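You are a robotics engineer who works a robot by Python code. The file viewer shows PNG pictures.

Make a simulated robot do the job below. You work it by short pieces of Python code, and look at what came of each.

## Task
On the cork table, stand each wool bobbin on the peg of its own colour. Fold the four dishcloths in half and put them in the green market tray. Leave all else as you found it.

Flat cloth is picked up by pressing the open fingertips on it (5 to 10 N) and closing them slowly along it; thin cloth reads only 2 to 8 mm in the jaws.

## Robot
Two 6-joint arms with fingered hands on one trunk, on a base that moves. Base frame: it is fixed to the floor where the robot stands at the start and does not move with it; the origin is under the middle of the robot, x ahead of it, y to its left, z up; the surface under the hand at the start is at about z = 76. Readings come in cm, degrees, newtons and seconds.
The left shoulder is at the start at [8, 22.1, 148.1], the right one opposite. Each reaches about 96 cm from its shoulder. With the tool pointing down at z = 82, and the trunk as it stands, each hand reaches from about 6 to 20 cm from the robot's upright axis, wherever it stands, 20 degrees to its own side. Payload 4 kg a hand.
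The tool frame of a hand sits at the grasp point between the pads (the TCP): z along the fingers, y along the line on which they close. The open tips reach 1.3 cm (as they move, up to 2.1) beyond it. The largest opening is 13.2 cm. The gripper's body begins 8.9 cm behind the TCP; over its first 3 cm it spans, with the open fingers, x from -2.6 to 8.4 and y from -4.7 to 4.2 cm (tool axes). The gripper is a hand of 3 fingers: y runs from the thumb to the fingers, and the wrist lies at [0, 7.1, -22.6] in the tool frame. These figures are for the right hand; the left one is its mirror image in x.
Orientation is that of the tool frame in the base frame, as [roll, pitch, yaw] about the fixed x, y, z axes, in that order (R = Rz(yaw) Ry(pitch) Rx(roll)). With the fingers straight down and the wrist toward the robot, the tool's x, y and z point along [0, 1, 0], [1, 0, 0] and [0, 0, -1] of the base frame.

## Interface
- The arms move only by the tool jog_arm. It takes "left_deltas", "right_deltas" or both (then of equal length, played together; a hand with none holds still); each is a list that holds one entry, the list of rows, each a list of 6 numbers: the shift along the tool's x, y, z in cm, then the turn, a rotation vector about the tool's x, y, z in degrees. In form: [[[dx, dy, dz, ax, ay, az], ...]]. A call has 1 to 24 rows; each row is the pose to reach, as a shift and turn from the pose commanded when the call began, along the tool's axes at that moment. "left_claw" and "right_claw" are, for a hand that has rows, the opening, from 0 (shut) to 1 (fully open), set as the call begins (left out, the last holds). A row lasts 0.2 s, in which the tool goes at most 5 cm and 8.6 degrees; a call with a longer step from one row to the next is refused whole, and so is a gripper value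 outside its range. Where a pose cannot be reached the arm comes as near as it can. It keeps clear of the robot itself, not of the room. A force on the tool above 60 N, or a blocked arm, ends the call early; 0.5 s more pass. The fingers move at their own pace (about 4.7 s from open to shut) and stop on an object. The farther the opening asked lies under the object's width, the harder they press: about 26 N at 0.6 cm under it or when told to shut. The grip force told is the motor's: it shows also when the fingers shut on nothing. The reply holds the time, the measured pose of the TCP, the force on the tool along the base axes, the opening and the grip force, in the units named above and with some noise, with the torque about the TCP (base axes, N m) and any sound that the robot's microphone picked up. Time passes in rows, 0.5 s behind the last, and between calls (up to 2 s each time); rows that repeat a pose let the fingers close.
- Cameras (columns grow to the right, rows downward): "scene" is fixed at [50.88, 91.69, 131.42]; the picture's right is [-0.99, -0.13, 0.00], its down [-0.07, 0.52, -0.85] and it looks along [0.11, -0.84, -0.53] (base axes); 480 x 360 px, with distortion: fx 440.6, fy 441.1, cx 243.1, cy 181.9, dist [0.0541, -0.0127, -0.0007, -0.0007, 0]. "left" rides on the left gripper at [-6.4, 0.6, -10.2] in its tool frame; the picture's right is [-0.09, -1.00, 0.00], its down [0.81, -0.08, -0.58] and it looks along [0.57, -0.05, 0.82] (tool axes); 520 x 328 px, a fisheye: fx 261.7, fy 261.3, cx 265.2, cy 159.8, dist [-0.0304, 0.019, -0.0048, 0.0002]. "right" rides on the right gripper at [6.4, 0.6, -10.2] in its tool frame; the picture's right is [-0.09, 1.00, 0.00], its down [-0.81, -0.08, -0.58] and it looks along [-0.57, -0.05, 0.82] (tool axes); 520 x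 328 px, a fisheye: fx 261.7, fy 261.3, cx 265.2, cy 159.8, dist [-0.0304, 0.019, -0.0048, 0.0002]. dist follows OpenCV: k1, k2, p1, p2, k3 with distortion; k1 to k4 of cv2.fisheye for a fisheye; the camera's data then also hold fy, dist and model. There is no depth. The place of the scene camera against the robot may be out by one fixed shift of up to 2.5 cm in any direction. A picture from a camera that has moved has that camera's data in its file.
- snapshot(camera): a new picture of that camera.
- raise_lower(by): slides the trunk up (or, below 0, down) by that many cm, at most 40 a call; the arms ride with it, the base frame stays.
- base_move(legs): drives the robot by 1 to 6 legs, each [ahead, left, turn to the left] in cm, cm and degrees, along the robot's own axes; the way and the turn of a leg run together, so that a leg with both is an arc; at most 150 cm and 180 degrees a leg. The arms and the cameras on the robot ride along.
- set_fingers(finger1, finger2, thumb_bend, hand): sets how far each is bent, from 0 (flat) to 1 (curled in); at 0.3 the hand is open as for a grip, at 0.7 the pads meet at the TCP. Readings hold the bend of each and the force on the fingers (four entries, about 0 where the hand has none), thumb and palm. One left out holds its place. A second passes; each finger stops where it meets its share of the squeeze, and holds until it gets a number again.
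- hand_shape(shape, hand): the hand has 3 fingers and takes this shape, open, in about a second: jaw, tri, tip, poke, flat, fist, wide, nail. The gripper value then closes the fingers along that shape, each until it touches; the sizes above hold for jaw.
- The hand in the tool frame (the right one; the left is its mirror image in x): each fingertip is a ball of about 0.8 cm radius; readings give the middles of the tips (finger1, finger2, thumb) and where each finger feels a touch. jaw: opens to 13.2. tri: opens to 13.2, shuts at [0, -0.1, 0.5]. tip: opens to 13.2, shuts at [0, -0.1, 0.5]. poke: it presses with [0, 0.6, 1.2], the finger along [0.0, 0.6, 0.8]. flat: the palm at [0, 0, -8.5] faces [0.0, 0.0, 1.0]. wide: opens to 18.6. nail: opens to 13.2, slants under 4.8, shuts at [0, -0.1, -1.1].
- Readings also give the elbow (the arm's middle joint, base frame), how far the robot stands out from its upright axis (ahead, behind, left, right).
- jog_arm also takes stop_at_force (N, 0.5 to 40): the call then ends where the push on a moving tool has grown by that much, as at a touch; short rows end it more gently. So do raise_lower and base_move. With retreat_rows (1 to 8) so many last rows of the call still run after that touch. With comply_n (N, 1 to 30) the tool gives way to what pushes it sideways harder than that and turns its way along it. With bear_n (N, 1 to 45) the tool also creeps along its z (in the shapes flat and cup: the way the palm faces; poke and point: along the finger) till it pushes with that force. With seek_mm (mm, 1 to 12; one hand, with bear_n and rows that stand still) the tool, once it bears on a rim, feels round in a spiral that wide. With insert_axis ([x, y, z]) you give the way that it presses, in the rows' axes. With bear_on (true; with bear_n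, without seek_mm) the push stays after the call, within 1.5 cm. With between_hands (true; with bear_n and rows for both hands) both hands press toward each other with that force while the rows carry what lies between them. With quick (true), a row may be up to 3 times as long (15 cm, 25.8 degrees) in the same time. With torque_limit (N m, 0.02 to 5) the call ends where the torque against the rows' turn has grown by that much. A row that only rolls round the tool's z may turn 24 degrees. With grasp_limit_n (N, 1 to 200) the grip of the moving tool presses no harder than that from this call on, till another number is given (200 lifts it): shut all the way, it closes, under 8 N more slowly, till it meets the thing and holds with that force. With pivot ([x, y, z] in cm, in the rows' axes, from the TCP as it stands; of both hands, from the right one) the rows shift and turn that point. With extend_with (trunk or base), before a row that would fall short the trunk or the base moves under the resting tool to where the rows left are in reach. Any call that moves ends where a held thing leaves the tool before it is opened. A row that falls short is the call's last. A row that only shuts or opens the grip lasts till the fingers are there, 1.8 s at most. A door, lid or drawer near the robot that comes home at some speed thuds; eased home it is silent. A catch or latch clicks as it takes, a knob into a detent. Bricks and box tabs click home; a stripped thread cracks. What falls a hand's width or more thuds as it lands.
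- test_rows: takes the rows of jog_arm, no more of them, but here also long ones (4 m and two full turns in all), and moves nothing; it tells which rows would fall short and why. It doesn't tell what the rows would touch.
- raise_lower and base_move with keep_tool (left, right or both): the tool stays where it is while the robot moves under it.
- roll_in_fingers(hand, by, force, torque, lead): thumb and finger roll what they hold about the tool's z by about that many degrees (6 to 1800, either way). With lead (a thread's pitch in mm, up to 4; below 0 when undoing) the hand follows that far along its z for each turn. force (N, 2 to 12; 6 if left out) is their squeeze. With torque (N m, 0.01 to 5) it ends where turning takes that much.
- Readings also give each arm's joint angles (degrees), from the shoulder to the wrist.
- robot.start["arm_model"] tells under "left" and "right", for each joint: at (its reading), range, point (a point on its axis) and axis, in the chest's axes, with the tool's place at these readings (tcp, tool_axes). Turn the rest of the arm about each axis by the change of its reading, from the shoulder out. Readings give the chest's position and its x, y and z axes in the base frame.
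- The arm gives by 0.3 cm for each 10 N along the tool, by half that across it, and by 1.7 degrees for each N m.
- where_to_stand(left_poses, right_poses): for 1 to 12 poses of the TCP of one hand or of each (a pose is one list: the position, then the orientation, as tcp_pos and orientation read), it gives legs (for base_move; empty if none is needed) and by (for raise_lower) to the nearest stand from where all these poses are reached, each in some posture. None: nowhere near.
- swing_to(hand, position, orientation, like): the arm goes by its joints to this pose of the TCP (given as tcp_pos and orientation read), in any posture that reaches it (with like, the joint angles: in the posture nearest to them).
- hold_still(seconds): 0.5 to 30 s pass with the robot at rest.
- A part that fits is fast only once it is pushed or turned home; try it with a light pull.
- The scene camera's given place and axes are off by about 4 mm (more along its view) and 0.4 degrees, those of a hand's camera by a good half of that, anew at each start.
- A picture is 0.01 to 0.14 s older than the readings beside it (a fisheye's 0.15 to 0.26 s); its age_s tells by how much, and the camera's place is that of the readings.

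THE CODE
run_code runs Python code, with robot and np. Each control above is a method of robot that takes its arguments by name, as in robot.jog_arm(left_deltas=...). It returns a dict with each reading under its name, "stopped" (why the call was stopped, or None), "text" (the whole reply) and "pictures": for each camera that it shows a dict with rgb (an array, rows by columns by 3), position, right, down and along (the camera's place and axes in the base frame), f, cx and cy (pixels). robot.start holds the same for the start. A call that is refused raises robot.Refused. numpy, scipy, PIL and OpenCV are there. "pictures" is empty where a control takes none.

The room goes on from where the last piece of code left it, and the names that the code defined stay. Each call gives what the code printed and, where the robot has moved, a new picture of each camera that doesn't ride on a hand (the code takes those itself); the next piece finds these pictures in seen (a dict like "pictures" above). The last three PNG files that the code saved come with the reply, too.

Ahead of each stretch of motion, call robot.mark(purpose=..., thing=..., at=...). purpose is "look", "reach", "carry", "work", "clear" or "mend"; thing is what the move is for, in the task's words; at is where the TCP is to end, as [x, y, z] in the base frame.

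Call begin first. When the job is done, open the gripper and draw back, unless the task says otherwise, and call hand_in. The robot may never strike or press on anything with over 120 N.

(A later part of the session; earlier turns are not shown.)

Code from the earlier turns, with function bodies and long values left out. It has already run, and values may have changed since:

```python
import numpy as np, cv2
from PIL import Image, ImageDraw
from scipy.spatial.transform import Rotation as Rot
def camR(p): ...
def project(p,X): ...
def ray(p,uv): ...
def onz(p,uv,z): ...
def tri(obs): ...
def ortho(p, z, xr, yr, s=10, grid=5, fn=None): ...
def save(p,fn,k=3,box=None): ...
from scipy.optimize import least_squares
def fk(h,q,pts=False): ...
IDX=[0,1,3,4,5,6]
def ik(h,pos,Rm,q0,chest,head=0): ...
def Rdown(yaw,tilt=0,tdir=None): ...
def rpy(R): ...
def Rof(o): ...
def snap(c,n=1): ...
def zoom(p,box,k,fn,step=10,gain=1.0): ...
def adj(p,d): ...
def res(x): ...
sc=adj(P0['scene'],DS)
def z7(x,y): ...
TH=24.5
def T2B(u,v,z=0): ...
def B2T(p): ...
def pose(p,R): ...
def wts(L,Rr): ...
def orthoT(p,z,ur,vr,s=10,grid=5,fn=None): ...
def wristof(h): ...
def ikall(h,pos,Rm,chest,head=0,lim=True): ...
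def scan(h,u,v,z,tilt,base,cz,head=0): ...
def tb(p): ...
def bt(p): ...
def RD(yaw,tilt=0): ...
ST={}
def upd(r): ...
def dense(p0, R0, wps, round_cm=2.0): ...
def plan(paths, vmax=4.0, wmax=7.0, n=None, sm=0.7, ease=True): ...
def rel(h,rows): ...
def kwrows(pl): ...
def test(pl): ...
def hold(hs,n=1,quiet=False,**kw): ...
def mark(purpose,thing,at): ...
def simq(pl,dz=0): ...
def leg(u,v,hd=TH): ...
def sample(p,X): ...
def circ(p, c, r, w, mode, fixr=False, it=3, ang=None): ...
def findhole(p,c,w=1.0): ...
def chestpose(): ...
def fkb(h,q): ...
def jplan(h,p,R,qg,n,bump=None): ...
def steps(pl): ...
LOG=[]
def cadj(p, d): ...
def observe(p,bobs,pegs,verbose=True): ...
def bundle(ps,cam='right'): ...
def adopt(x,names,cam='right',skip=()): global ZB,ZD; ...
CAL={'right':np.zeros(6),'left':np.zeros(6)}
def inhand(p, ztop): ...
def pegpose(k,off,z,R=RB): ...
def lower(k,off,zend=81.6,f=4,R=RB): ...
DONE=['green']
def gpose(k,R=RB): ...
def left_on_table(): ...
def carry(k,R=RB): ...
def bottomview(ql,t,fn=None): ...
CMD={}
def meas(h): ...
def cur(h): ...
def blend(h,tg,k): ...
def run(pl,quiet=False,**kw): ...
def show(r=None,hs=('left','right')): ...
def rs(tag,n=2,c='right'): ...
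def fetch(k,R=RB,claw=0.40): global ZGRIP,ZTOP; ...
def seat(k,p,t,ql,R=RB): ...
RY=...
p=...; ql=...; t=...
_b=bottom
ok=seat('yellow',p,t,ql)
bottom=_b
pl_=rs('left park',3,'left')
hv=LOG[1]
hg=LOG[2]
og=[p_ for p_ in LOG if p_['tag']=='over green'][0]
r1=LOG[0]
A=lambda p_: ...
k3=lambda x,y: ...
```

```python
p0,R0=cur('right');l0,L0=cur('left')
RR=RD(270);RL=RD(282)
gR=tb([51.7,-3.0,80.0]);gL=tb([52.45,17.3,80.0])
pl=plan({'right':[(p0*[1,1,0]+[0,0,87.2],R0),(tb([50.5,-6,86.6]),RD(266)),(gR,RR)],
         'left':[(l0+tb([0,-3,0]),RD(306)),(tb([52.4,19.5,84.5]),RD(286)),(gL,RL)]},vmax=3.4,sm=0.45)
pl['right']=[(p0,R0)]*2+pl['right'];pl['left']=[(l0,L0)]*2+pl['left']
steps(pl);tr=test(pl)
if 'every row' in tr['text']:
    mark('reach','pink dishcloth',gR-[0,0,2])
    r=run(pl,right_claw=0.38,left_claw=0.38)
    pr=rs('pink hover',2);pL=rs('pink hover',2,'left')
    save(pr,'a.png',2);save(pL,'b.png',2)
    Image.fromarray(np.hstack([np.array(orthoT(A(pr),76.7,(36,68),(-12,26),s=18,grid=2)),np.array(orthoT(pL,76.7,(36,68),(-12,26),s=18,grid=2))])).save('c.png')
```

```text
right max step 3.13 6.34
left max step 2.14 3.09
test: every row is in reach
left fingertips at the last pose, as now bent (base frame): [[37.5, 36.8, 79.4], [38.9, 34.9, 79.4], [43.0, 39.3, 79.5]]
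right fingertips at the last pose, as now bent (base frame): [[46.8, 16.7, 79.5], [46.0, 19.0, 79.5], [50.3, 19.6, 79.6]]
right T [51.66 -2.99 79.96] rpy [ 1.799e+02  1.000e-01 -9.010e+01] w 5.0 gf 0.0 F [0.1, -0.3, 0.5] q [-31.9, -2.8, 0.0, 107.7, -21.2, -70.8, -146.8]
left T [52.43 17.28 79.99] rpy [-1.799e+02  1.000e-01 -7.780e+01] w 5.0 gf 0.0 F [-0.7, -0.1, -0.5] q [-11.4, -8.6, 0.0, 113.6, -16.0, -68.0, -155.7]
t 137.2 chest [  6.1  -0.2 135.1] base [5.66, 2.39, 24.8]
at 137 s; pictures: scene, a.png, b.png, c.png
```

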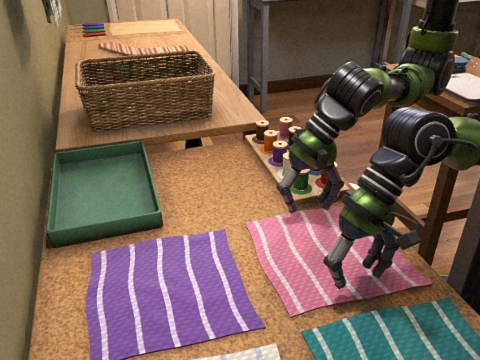

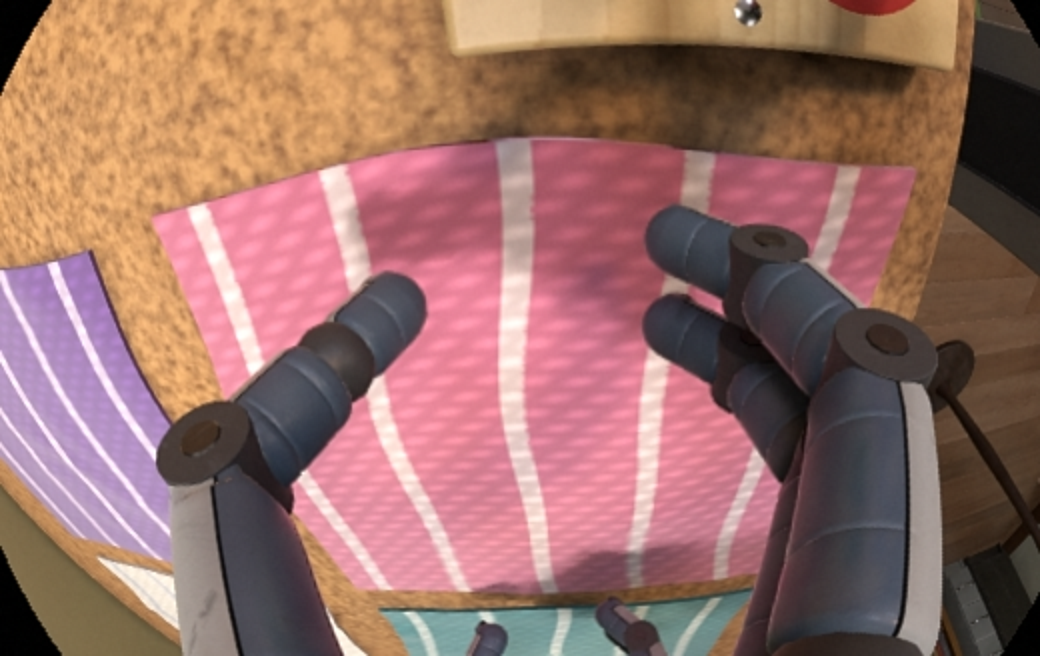

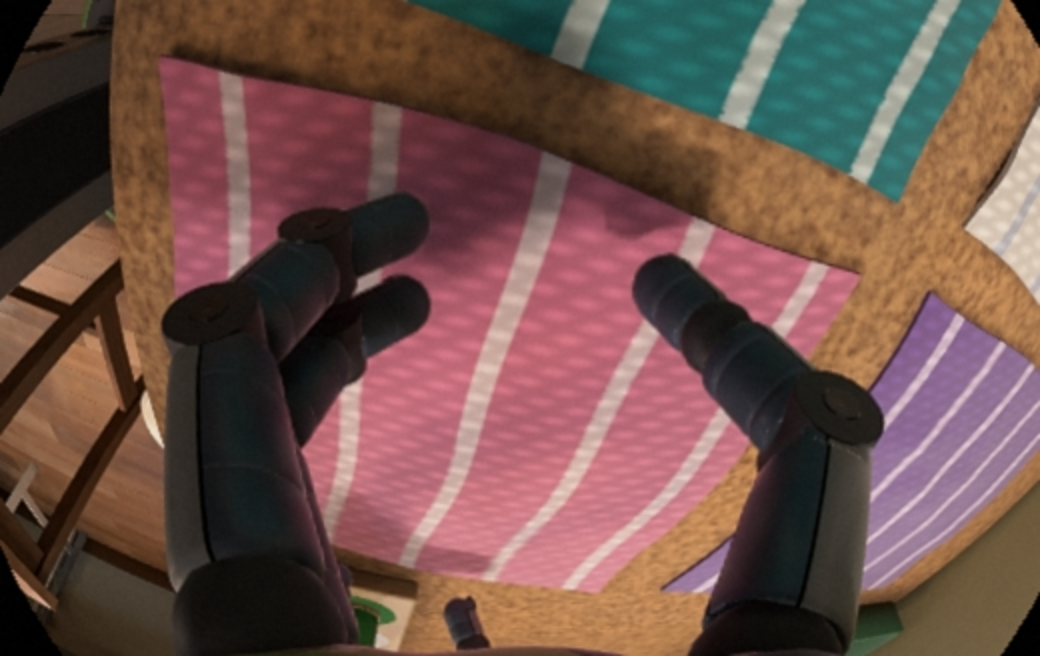

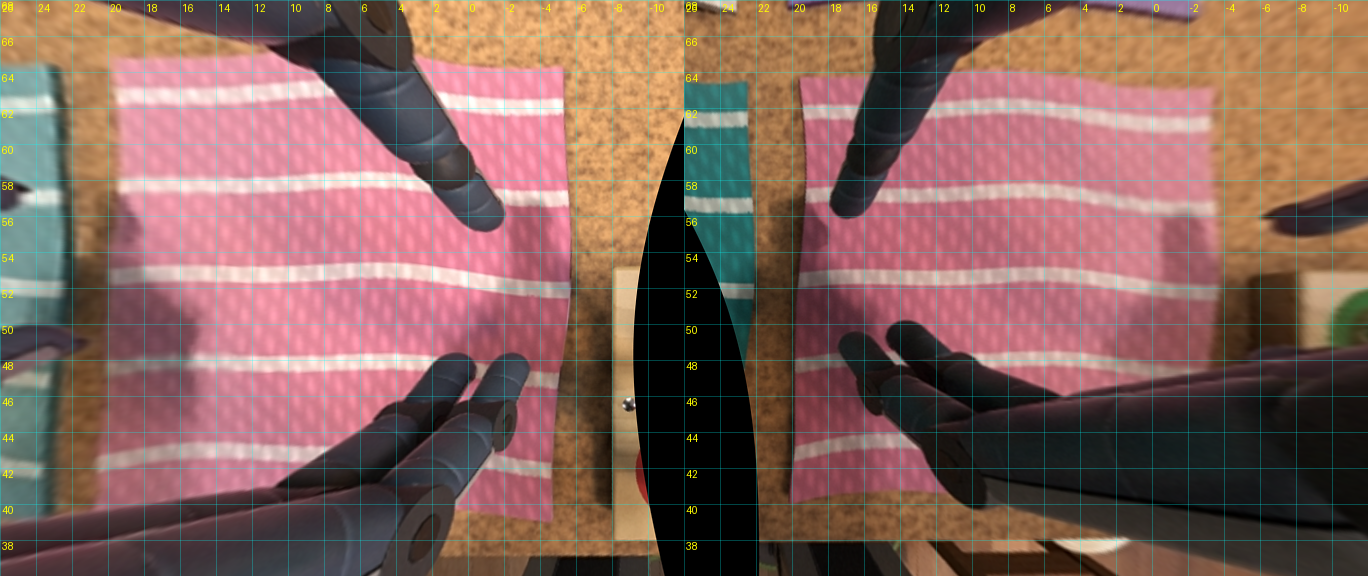

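```python
gR=tb([51.8,-3.0,79.0]);gL=tb([52.35,17.3,79.0])
mark('reach','pink dishcloth',gR-[0,0,1])
r=run({'right':[(gR,RR)]*7,'left':[(gL,RL)]*7},bear_n=7,grasp_limit_n=25)
print(r['text'])
```

```text
right T [51.76 -2.96 77.63] rpy [179.9   0.3 -90.2] w 5.05 gf 0.0 F [-1.2, 0.4, 6.5] q [-31.7, -2.9, 0.0, 103.8, -21.6, -67.0, -145.3]
left T [52.36 17.3  77.54] rpy [-1.799e+02 -1.000e-01 -7.780e+01] w 5.05 gf 0.0 F [-0.7, -0.3, 6.7] q [-11.3, -9.0, 0.0, 109.7, -16.4, -63.9, -154.5]
t 138.8 chest [  5.9  -0.2 135.1] base [5.66, 2.39, 24.8]
clock: 138.8
left_tcp_pos: [40.47, 37.45, 77.54]
left_orientation: [-179.9, -0.1, -53.3]
left_wrist_force: [-0.7, -0.3, 6.7]
left_mean force: [-0.23, 0.1, 1.1]
left_ft_torque: [-0.13, 0.1, -0.01]
left_width: 5.05
left_finger_force: 0.0
left_shape: jaw
left_bend: [0.55, 0.55, 0.55]
left_finger forces: [0.1, 0.0, 0.0, 0.1, 0.1, 0.1]
left_fingertips: [[-1.17, 3.29, 0.59], [1.2, 3.33, 0.51], [0.01, -3.39, 0.31]]
left_joint angles: [-11.3, -9.0, 0.0, 109.7, -16.4, -63.9, -154.5]
left_elbow: [1.41, 25.1, 97.5]
right_tcp_pos: [48.33, 18.77, 77.63]
right_orientation: [179.9, 0.3, -65.7]
right_wrist_force: [-1.2, 0.4, 6.5]
right_mean force: [0.01, -0.15, 1.33]
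right_ft_torque: [-0.05, 0.13, -0.01]
right_width: 5.05
right_finger_force: 0.0
right_shape: jaw
right_bend: [0.55, 0.55, 0.55]
right_finger forces: [0.0, 0.0, 0.0, 0.0, 0.0, 0.1]
right_fingertips: [[1.24, 3.33, 0.56], [-1.17, 3.28, 0.47], [-0.03, -3.39, 0.41]]
right_joint angles: [-31.7, -2.9, 0.0, 103.8, -21.6, -67.0, -145.3]
right_elbow: [23.0, -12.9, 97.5]
left joints allow a turn about the tool's z of: [10.0, -90.0]
right joints allow a turn about the tool's z of: [80.0, -20.0]
trunk travel left (down, up): [-60.3, 23.7]
robot x, y, heading: [5.66, 2.39, 24.8]
stands out: [54.0, 29.0, 31.0, 32.0]
chest position: [5.48, 2.29, 135.11]
chest axes: [[0.9077, 0.4196, -0.0003], [-0.4196, 0.9077, -0.0003], [0.0002, 0.0004, 1.0]]
at 139 s; pictures: scene
```

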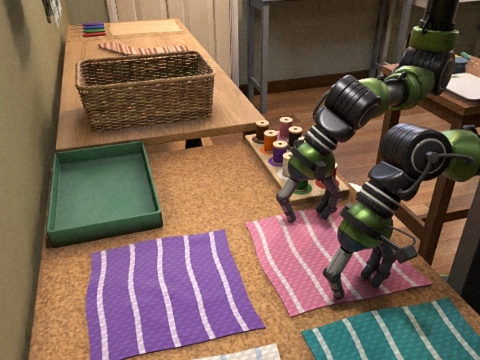

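```python
mark('work','pink dishcloth',meas('right')[0])
rows=[[0,0,0,0,0,0]]
def lev(h,deg):
    R0=meas(h)[1];R1=Rot.from_rotvec(tb([0,1,0])*np.radians(deg)).as_matrix()@R0
    return [0.,0.,0.]+[float(a) for a in np.degrees(Rot.from_matrix(R0.T@R1).as_rotvec())]
print(lev('left',1),lev('right',1))
r=upd(robot.jog_arm(left_deltas=[[lev('left',0.8)]*12],right_deltas=[[lev('right',0.8)]*12],left_claw=0.0,right_claw=0.0,bear_n=7,grasp_limit_n=25));CMD.clear()
show(r);print({k:v for k,v in r.items() if 'finger' in k or 'touch' in k})
pr=rs('pink pinch',2);pL=rs('pink pinch',2,'left')
save(pr,'a.png',2);save(pL,'b.png',2);save(snap('scene',2),'c.png',4,(200,130,480,360))
```

```text
[0.0, 0.0, 0.0, -0.9774144055969348, -0.2113274519654538, -0.0013370779256568518] [0.0, 0.0, 0.0, -0.9999801999887292, 0.003481507678135963, 0.0052420162902888055]
left T [52.35 17.21 77.56] rpy [179.3   0.2 -78.3] w 0.3 gf 25.0 F [0.2, -1.3, 5.6] q [-11.2, -8.5, 0.0, 109.5, -15.8, -64.8, -155.3]
right T [51.72 -2.94 77.72] rpy [179.5   0.  -89.8] w 0.44 gf 12.8 F [-4.0, -1.3, 9.4] q [-31.7, -2.7, 0.0, 103.8, -21.3, -67.5, -146.0]
t 141.8 chest [  5.9  -0.2 135.1] base [5.65, 2.38, 24.8]
{'left_finger_force': 25.0, 'left_finger forces': [0.1, 0.0, 0.1, 0.1, 0.1, 0.0], 'left_fingertips': [[-1.26, 1.63, 0.54], [1.25, 1.36, 0.5], [0.02, -0.46, 0.33]], 'right_finger_force': 12.8, 'right_finger forces': [0.1, 0.1, 0.0, 0.0, 0.0, 0.0], 'right_fingertips': [[1.18, 1.02, 0.56], [-1.22, 0.96, 0.62], [0.04, -1.55, 0.45]]}
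at 142 s; pictures: scene, a.png, b.png, c.png
```

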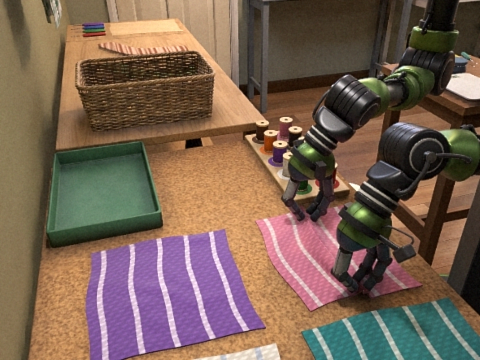

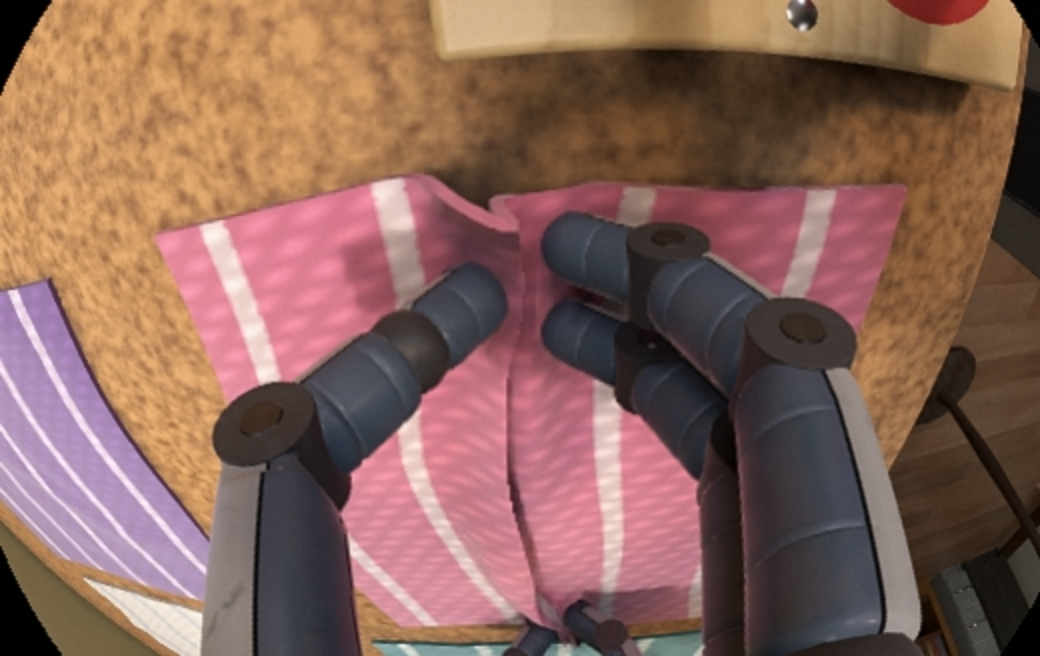

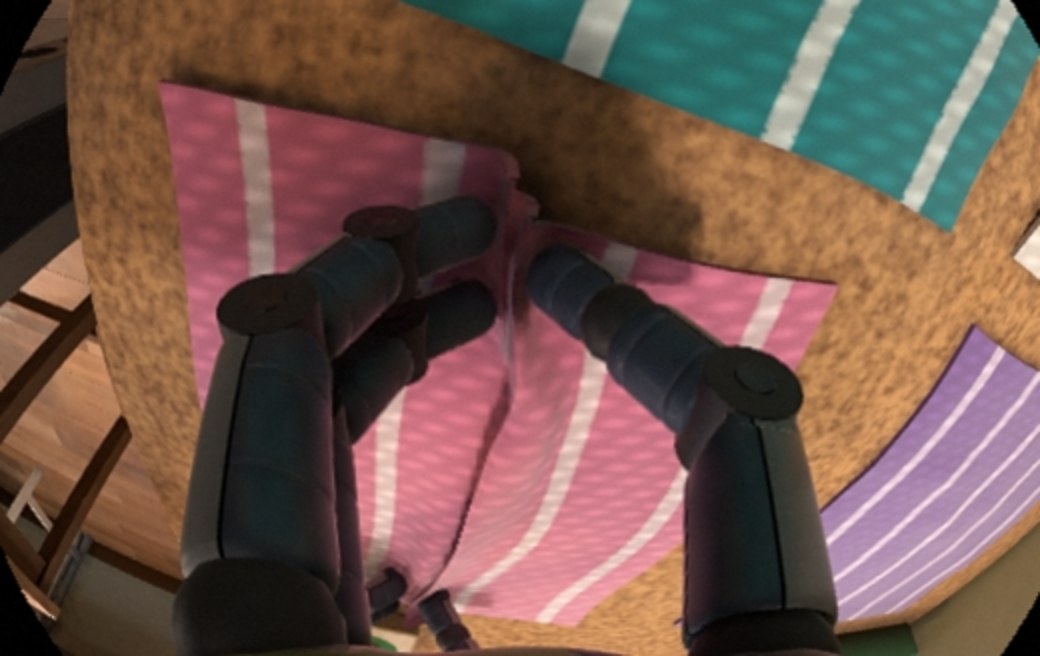

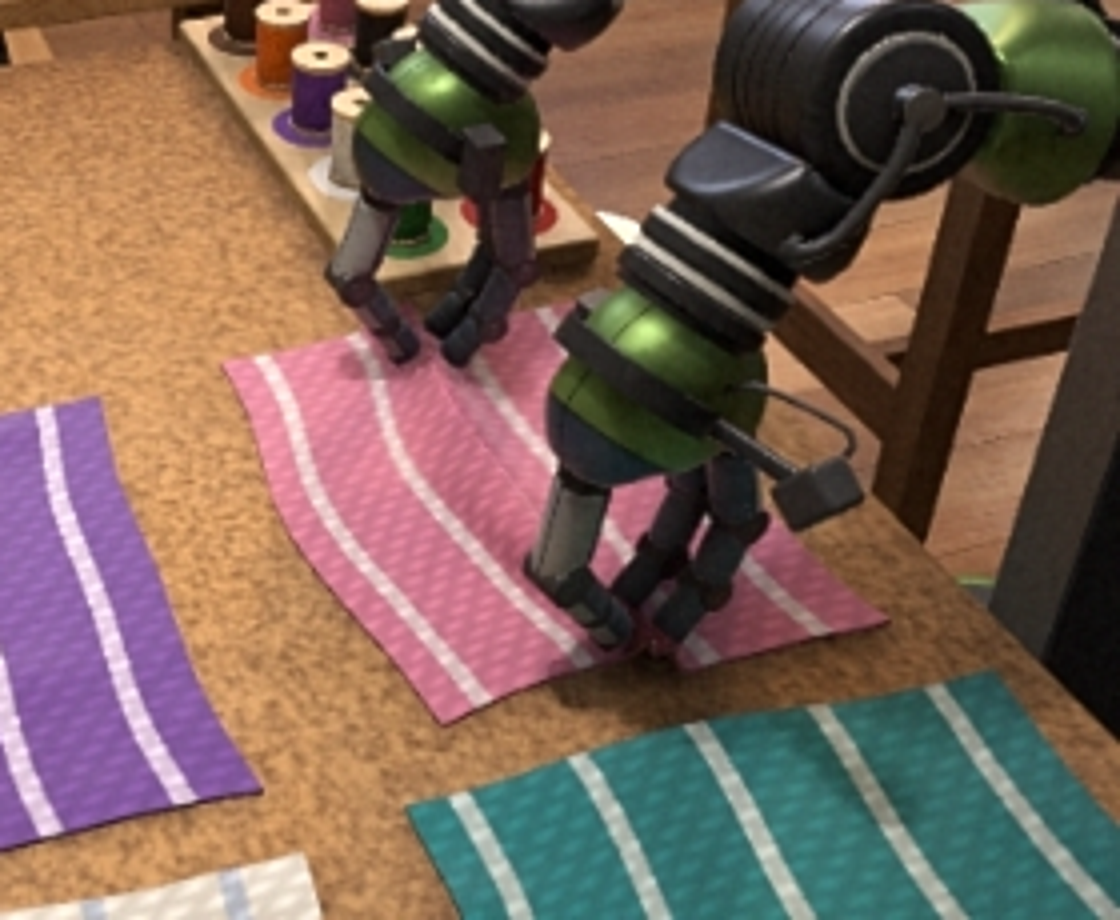

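```python
pr=rs('pink pinch',3);pL=rs('pink pinch',3,'left')
zoom(pr,(190,60,350,230),6,'a.png',gain=1.2);zoom(pL,(180,50,340,220),6,'b.png',gain=1.8)
show()
r0,R0=cur('right');l0,L0=cur('left')
pl=plan({'right':[(r0+[0,0,8],RR)],'left':[(l0+[0,0,8],RL)]},vmax=1.5)
test(pl)
```

```text
left T [52.35 17.21 77.56] rpy [179.3   0.2 -78.3] w 0.3 gf 25.0 F [0.2, -1.3, 5.6] q [-11.2, -8.5, 0.0, 109.5, -15.8, -64.8, -155.3]
right T [51.72 -2.94 77.72] rpy [179.5   0.  -89.8] w 0.44 gf 12.8 F [-4.0, -1.3, 9.4] q [-31.7, -2.7, 0.0, 103.8, -21.3, -67.5, -146.0]
t 141.8 chest [  5.9  -0.2 135.1] base [5.65, 2.38, 24.8]
test: every row is in reach
left fingertips at the last pose, as now bent (base frame): [[38.5, 37.5, 84.8], [40.1, 35.7, 84.8], [40.9, 37.8, 84.9]]
right fingertips at the last pose, as now bent (base frame): [[47.9, 17.3, 84.8], [47.0, 19.5, 84.8], [49.7, 19.4, 84.9]]
at 142 s; pictures: scene, a.png, b.png
```

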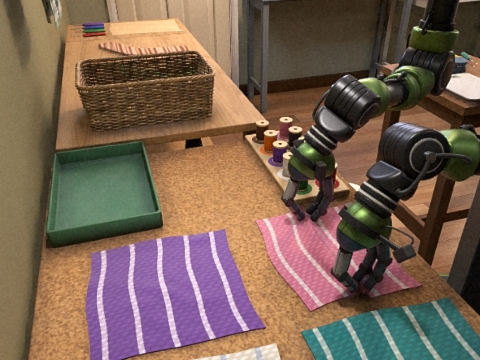

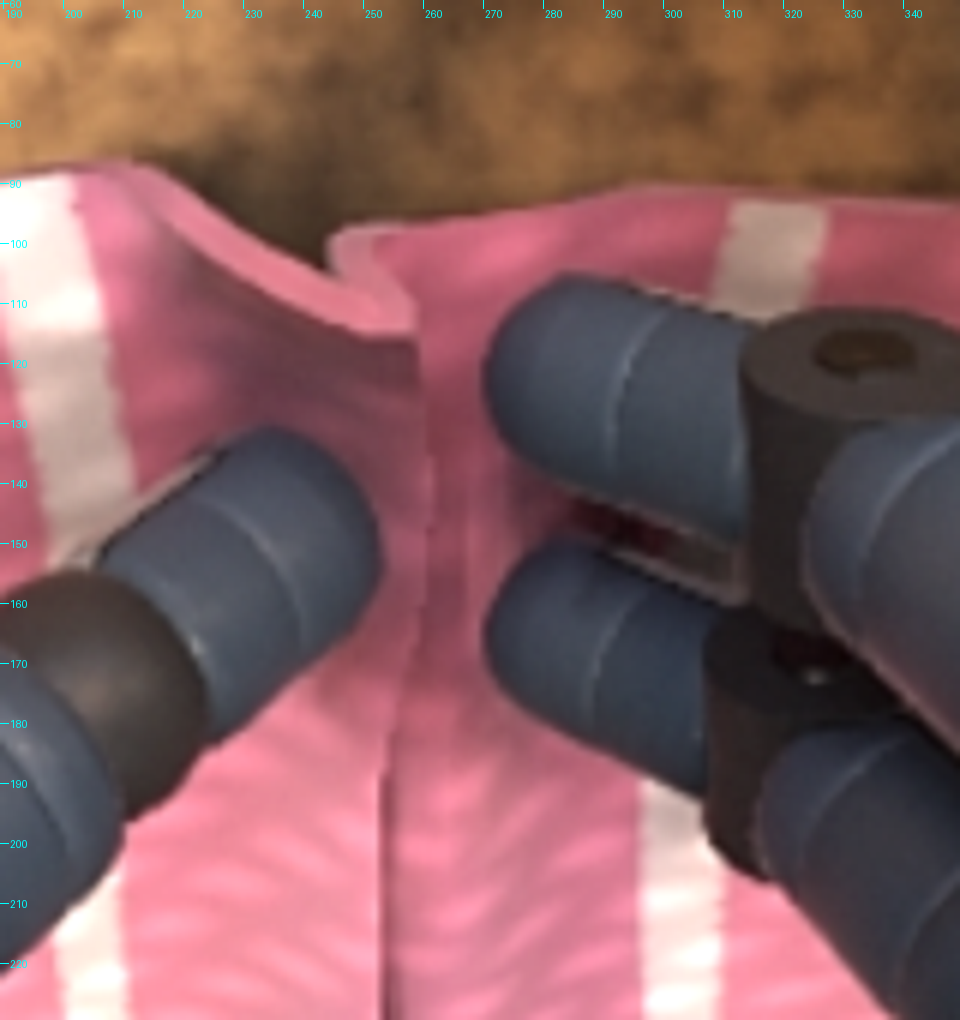

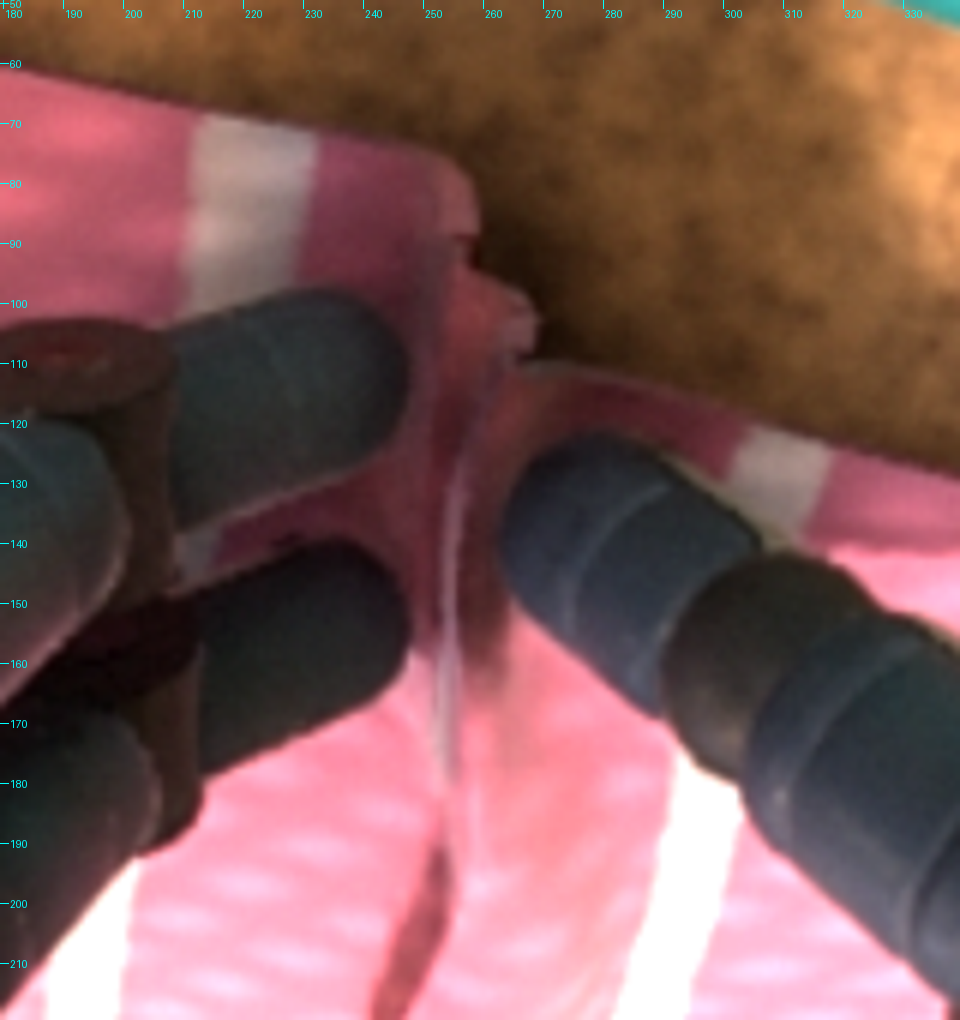

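```python
r0,R0=cur('right');l0,L0=cur('left')
zs=[78.1,78.8,79.8,81.2,82.8,84.6,86.4,88.2,90,91.6,92.8,93.6,94]
pl={'right':[(np.r_[r0[:2],z],RR) for z in zs],'left':[(np.r_[l0[:2],z],RL) for z in zs]}
tr=test(pl)
if 'every row' in tr['text']:
    mark('work','pink dishcloth',np.r_[r0[:2],94])
    r=run(pl)
    pr=rs('pink up',2);pL=rs('pink up',2,'left')
    save(pr,'a.png',2);save(pL,'b.png',2);save(snap('scene',2),'c.png',4,(200,60,480,330))
```

```text
test: every row is in reach
left fingertips at the last pose, as now bent (base frame): [[38.5, 37.5, 93.2], [40.1, 35.7, 93.2], [40.9, 37.8, 93.3]]
right fingertips at the last pose, as now bent (base frame): [[48.0, 17.3, 93.1], [47.1, 19.5, 93.1], [49.7, 19.4, 93.2]]
right T [51.88 -2.95 93.72] rpy [ 1.799e+02 -1.000e-01 -9.020e+01] w 0.55 gf 25.1 F [-1.6, 2.4, -0.7] q [-32.0, 5.0, 0.0, 123.5, -20.3, -93.0, -155.1]
left T [52.36 17.28 93.74] rpy [ 1.796e+02 -1.000e-01 -7.780e+01] w 0.32 gf 24.7 F [1.2, -2.8, -1.1] q [-11.2, -0.6, 0.0, 130.2, -14.4, -92.1, -162.3]
t 145.0 chest [  6.1  -0.2 135.1] base [5.66, 2.39, 24.8]
at 147 s; pictures: scene, a.png, b.png, c.png
```

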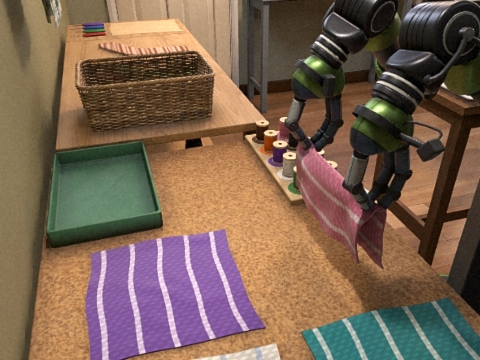

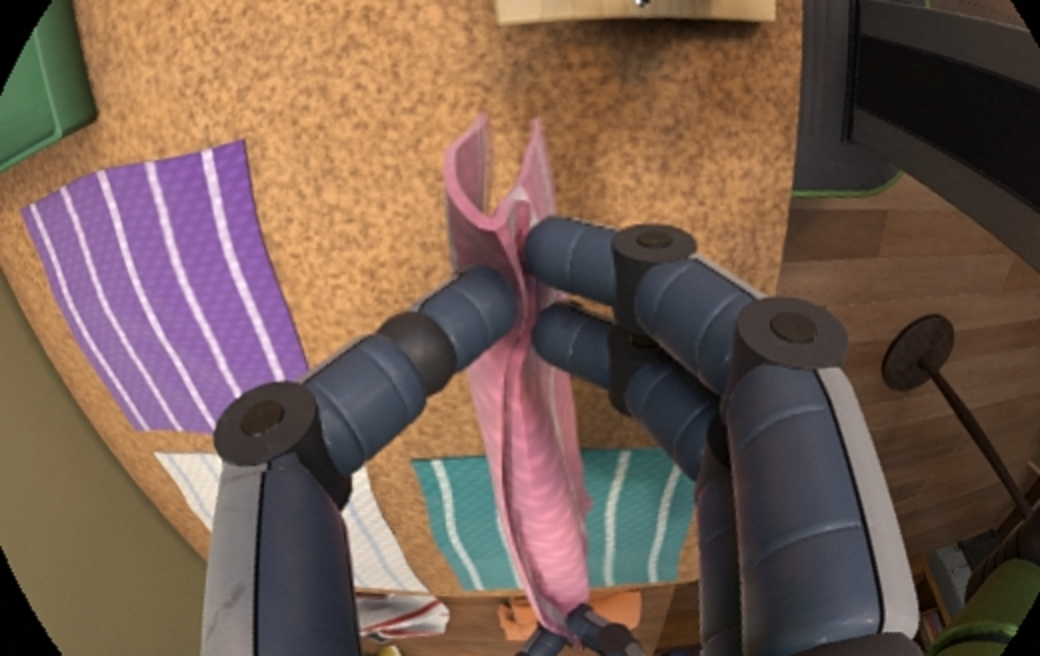

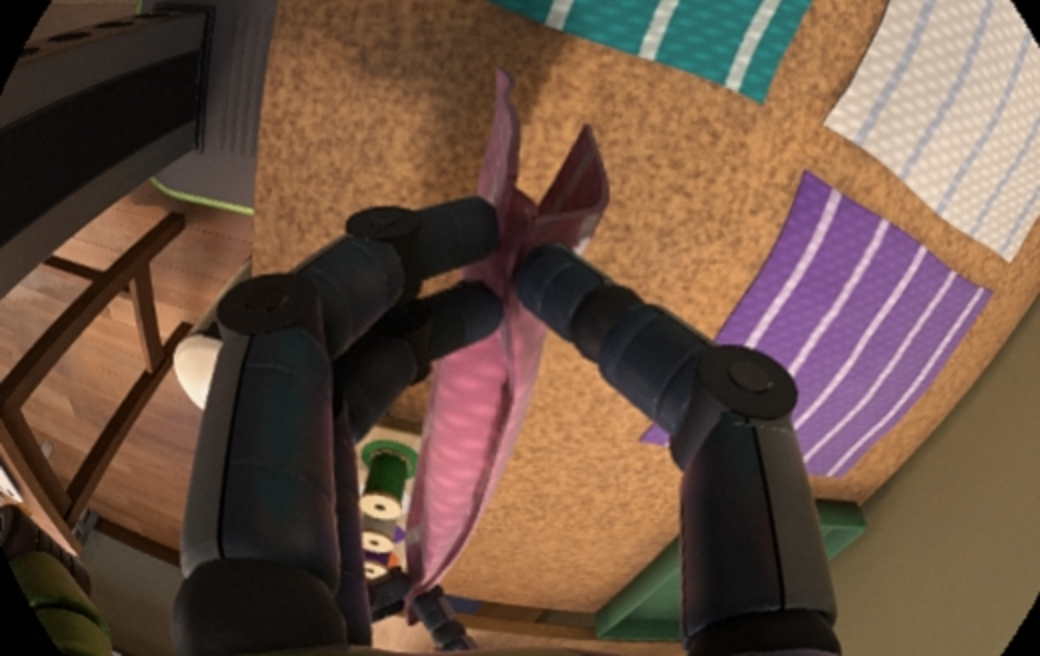

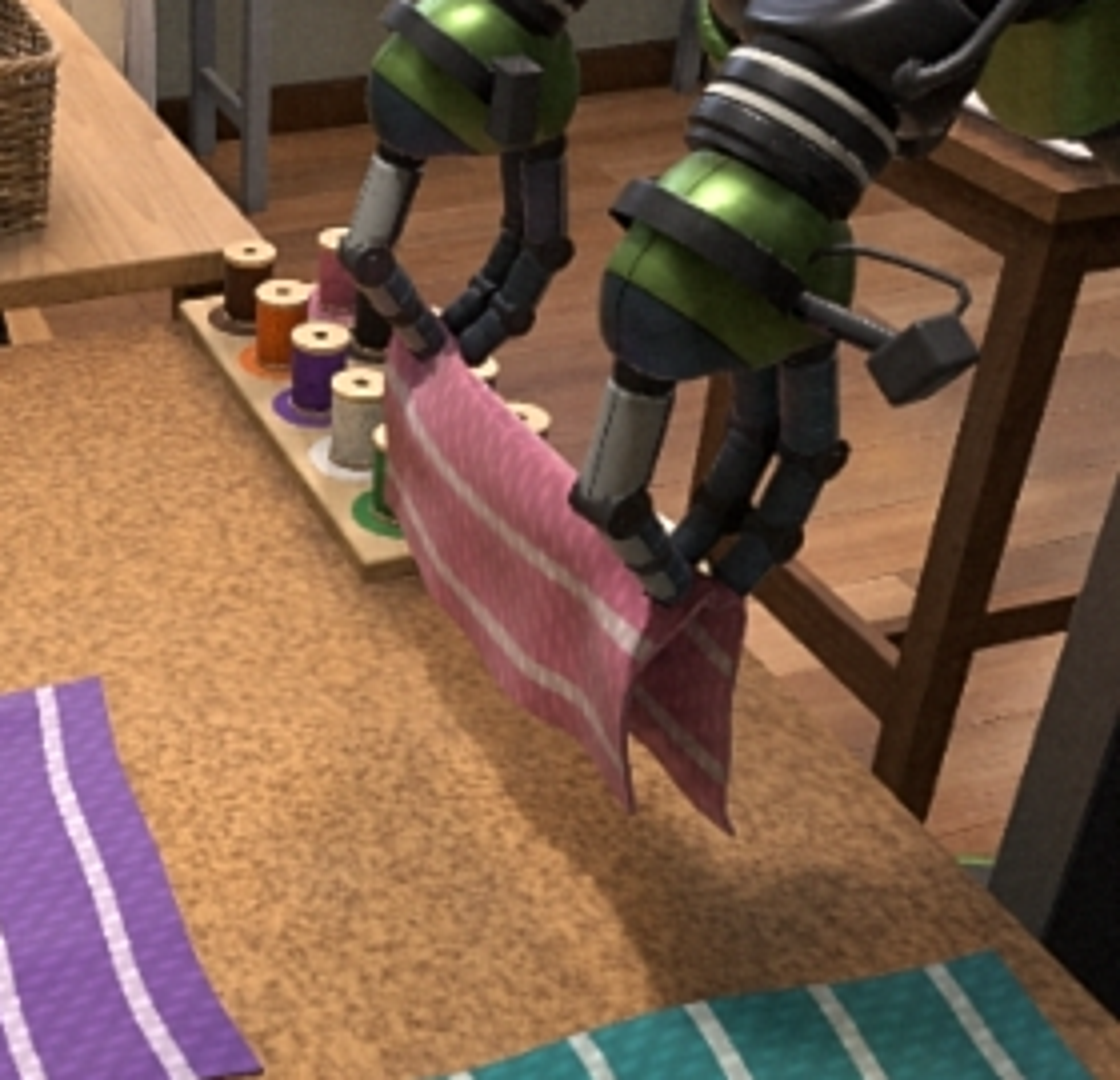

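```python
# left camera's mount from the pink cloth at hover, against the right camera
ph=[p_ for p_ in LOG if p_['tag']=='pink hover'];hr,hl=ph[0],ph[1];park=[p_ for p_ in LOG if p_['tag']=='left park'][0]
k2=lambda x,y:(x/2-.5,y/2-.5)
ZC=76.55
W={'nl':onz(sc,k3(1297,853),ZC),'fl':onz(A(hr),k2(352,590),ZC),'fr':onz(A(hr),k2(151,216),ZC),'nr':onz(A(hr),k2(916,169),ZC)}
print({k:np.round(bt(v),2) for k,v in W.items()})
def f(x):
    r=[x[:3]/0.4,x[3:6]/0.3]
    nl=np.r_[x[6:8],ZC];fl=np.r_[x[8:10],ZC]
    for p_,uv,X in [(hl,k2(159,57),nl),(hl,k2(860,274),fl),(hl,k2(600,591),W['fr']),(park,k3(256,322),nl),(park,k3(740,680),fl),(park,k3(149,621),W['nr'])]:
        r.append((project(cadj(p_,x[:6]),X)-uv)/0.7)
    r.append((project(A(LOG[1]),fl)-k3(1285,430))/2)
    t,R=hl['tcp']
    for uv,X in [(k2(400,225),[-1.17,3.3,.5]),(k2(403,303),[1.17,3.3,.5]),(k2(665,287),[0,-3.39,.4])]:
        r.append((project(cadj(hl,x[:6]),t+R@np.array(X))-uv)/1.5)
    return np.concatenate(r)
s=least_squares(f,np.r_[np.zeros(6),W['nl'][:2],W['fl'][:2]]);print(np.round(s.x[:6],2),np.round(s.fun,1));CAL['left']=s.x[:6].copy()
AL=lambda p_:cadj(p_,CAL['left'])
for nm,a,b in [('far left',(357.25,262.5),(293.5,62)),('near left',(382.75,268.25),(250,33.5))]:
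    X,e=tri([(sc,a),(AL(pL),b)]);print(nm,np.round(bt(X),1),e)
for uv in [k2(484,115),k2(537,117)]: print(np.round(bt(onz(A(pr),uv,83.3)),1))
for u,v,tl in [(95.5,-25.6,10),(98,-25.6,0)]:
    r=wts([pose(T2B(u,v+10.1,79.3),RD(272,tl))],[pose(T2B(u,v-10.1,79.3),RD(246,tl))])
for u,v in [(100,-30),(100,-40),(105,-20),(108,-30)]:
    r=wts(None,[pose(T2B(u,v,79.3),RD(240))])
```

```text
{'nl': array([39.38, 20.51, 76.55]), 'fl': array([65.37, 20.29, 76.55]), 'fr': array([64.43, -5.27, 76.55]), 'nr': array([38.93, -4.58, 76.55])}
[-0.08  0.12 -0.73 -0.44  0.14 -0.13] [-0.2  0.3 -1.8 -1.5  0.5 -0.4 -0.7  0.  -0.4 -1.   1.9  1.9  1.   0.3
 -1.5  0.1 -0.4 -1.2 -6.4  4.3  0.7 -0.2  0.7  0.2 -0.9  0.7]
far left [53.9 19.5 84.3] [array([0.2 , 0.12]), array([0.15, 0.38])]
near left [49.9 20.5 83. ] [array([-0.15, -0.06]), array([-0.13, -0.23])]
[53.5 -4.9 83.3]
[51.5 -4.6 83.3]
legs: [[22.5, 0.0, 0.0], [0.0, 0.0, -15.0]]
by: -20.0
legs: [[30.0, 0.0, 0.0], [0.0, 0.0, -15.0]]
by: -20.0
legs: [[30.0, 0.0, 0.0]]
by: -10.0
legs: [[30.0, 0.0, 0.0]]
by: -10.0
legs: [[30.0, 0.0, 0.0]]
by: -20.0
legs: [[30.0, 0.0, 0.0], [0.0, 0.0, 15.0]]
by: -10.0
at 147 s; pictures: scene
```

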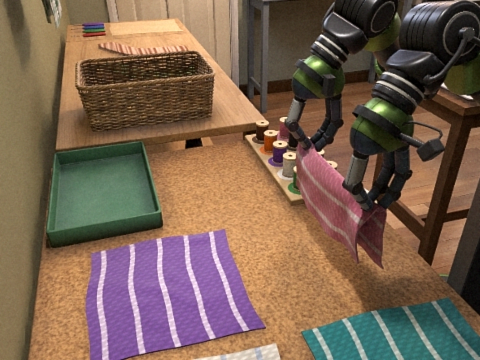

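```python
mark('carry','pink dishcloth',tb([95.5,-35.7,79.3]))
r=upd(robot.base_move(legs=[leg(26,0,TH-12)]));CMD.clear();show(r)
SP=np.linalg.norm((meas('left')[0]-meas('right')[0]));print(SP)
def two(u,v,z,yl,yr,tilt=0,ang=0,sp=None):
    sp=SP if sp is None else sp
    d=np.array([-np.sin(np.radians(ang)),np.cos(np.radians(ang)),0])*sp/2;c=np.array([u,v,z])
    return (tb(c+d),RD(yl,tilt)),(tb(c-d),RD(yr,tilt))
def plan2(wps,**kw):
    pl=plan({'left':[w[0] for w in wps],'right':[w[1] for w in wps]},**kw)
    return pl
def spacing(pl): return np.round([np.linalg.norm(a[0]-b[0]) for a,b in zip(pl['left'],pl['right'])],2)
pl=plan2([two(73.5,-16,92,270,254,0,-6),two(75,-25.6,88.2,270,248,3)],vmax=2.5,sm=0.6)
print(spacing(pl));steps(pl);test(pl)
q={'left':np.array(ST['left_joint angles']),'right':np.array(ST['right_joint angles'])}
for w in [(75,88.2,3),(84,86.2,6),(88,83.5,8),(91,81.4,10),(95.5,79.3,10)]:
    a=two(w[0],-25.6,w[1],270,248,w[2])
    for h,(p_,R_) in zip(['left','right'],a):
        q[h],e=ik(h,p_,R_,q[h],*chestpose());print(w,h,np.round(q[h][IDX]),round(e,2))
save(rs('pink carry',1),'a.png',2);save(rs('pink carry',1,'left'),'b.png',2)
```

```text
left T [74.84  7.31 93.76] rpy [179.7  -0.2 -89.9] w 0.32 gf 25.6 F [0.6, -2.6, -0.8] q [-11.2, -0.6, 0.0, 130.2, -14.5, -92.1, -162.2]
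right T [ 70.02 -12.31  93.69] rpy [ 1.799e+02 -1.000e-01 -1.024e+02] w 0.53 gf 24.8 F [-0.9, 2.5, -0.4] q [-32.0, 4.9, 0.0, 123.5, -20.3, -92.9, -155.1]
t 149.5 chest [ 25.9   0.  135.1] base [23.41, 10.57, 12.6]
20.21106132789666
[20.2  20.18 20.17 20.17 20.18 20.19 20.2  20.19 20.18 20.19 20.2  20.21]
left max step 2.26 0.66
right max step 2.34 1.47
test: every row is in reach
left fingertips at the last pose, as now bent (base frame): [[72.8, 17.5, 87.6], [74.0, 15.4, 87.6], [75.1, 17.2, 87.8]]
right fingertips at the last pose, as now bent (base frame): [[82.5, -2.6, 87.7], [82.4, -0.2, 87.7], [84.3, -1.3, 88.0]]
(75, 88.2, 3) left [ -39.   14.  100.  -32.  -85. -135.] 0.0
(75, 88.2, 3) right [   2.    6.  111.   -5.  -74. -172.] 0.18
(84, 86.2, 6) left [ -32.   21.   85.  -31.  -73. -136.] 0.0
(84, 86.2, 6) right [   0.   16.   93.   -6.  -64. -169.] 0.0
(88, 83.5, 8) left [ -30.   25.   75.  -33.  -64. -133.] 0.0
(88, 83.5, 8) right [  -1.   20.   82.   -7.  -55. -167.] 0.0
(91, 81.4, 10) left [ -28.   28.   66.  -36.  -57. -130.] 0.0
(91, 81.4, 10) right [  -1.   23.   73.   -8.  -48. -165.] 0.0
(95.5, 79.3, 10) left [ -25.   36.   49.  -38.  -48. -126.] 0.0
(95.5, 79.3, 10) right [  -2.   32.   55.  -10.  -39. -161.] 0.0
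at 151 s; pictures: scene, a.png, b.png
```

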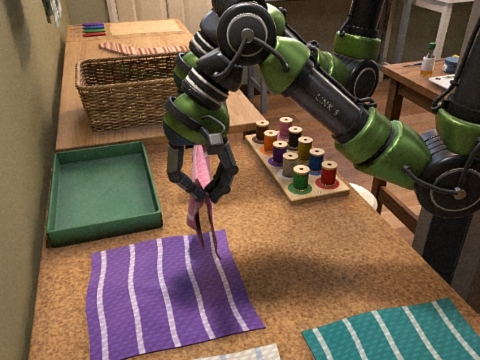

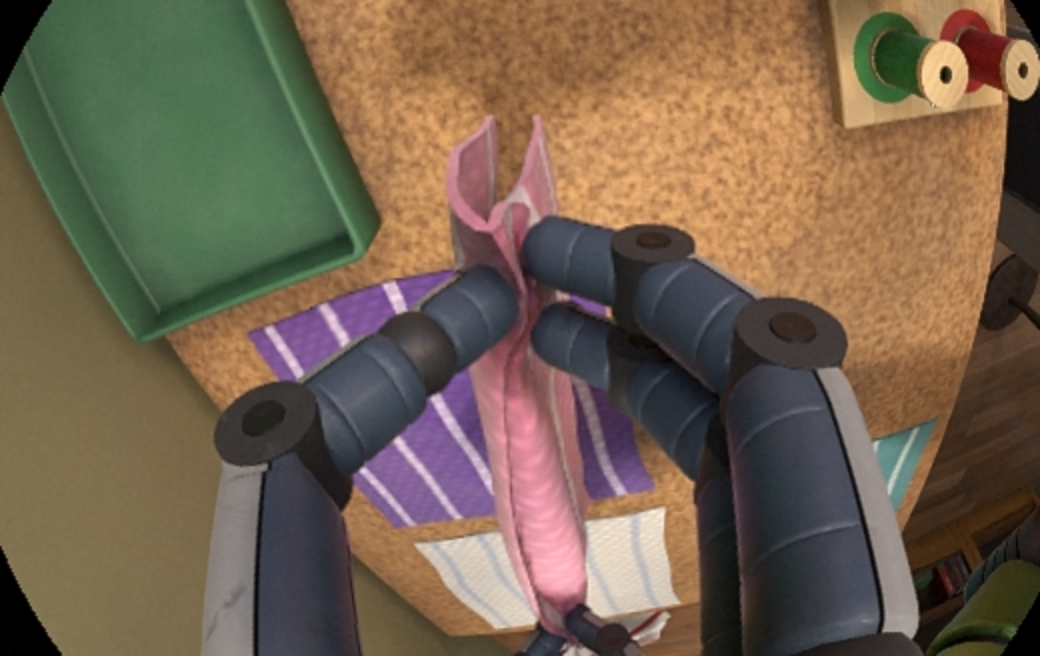

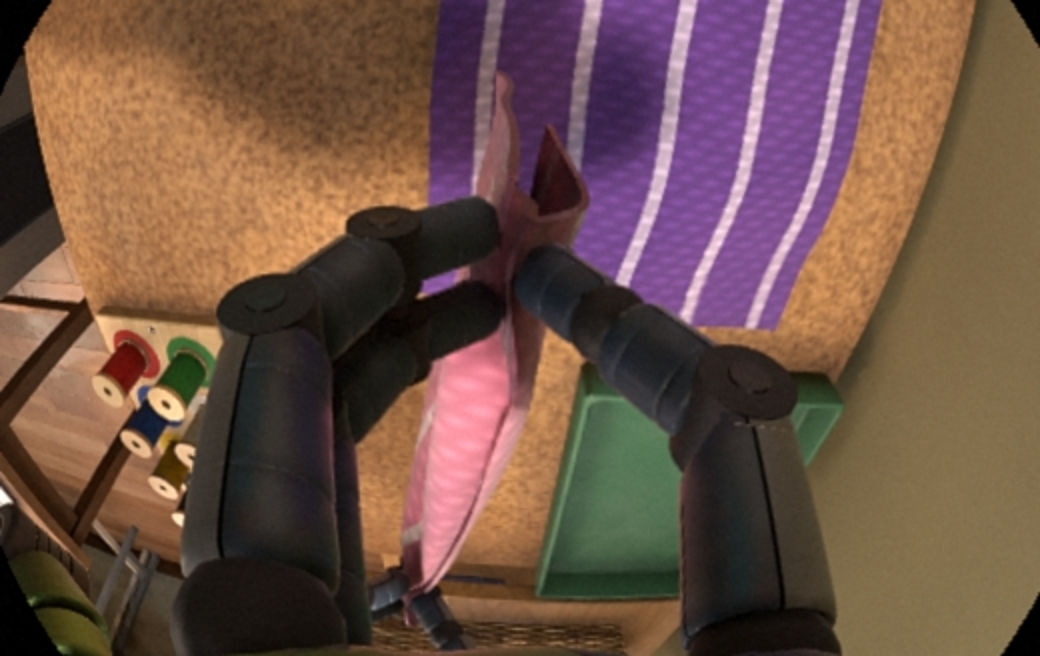

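```python
pl=plan2([two(73.3,-16,92,269,249,0,-6),two(75,-25.6,88.2,268,241,3)],vmax=2.5,sm=0.6)
print(spacing(pl));tr=test(pl)
if 'every row' in tr['text']:
    r=run(pl)
    pr=rs('pink at rim',2);pL=rs('pink at rim',2,'left')
    save(pr,'a.png',2);save(snap('scene',2),'b.png',4,(30,60,290,290))
    Image.fromarray(np.hstack([np.array(orthoT(A(pr),79.7,(68,106),(-46,-4),s=16,grid=2)),np.array(orthoT(AL(pL),79.7,(68,106),(-46,-4),s=16,grid=2))])).save('c.png')
```

```text
[20.2  20.18 20.17 20.17 20.18 20.19 20.2  20.19 20.18 20.19 20.2  20.21]
test: every row is in reach
left fingertips at the last pose, as now bent (base frame): [[72.8, 17.6, 87.6], [73.9, 15.4, 87.6], [75.1, 17.2, 87.8]]
right fingertips at the last pose, as now bent (base frame): [[82.4, -2.5, 87.7], [82.6, -0.1, 87.7], [84.3, -1.5, 88.0]]
left T [ 75.02 -15.77  88.26] rpy [-177.3   -0.2  -91.8] w 0.31 gf 25.4 F [3.4, -5.1, -0.2] q [-39.2, 14.0, 0.0, 100.8, -31.0, -84.4, -136.2]
right T [ 74.98 -35.67  88.06] rpy [-177.9    1.7 -118.8] w 0.51 gf 25.2 F [-3.7, 5.3, -0.4] q [1.4, 5.6, 0.0, 111.8, -9.4, -76.0, -165.0]
t 153.4 chest [ 2.600e+01 -1.000e-01  1.351e+02] base [23.41, 10.57, 12.6]
at 158 s; pictures: scene, a.png, b.png, c.png
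```

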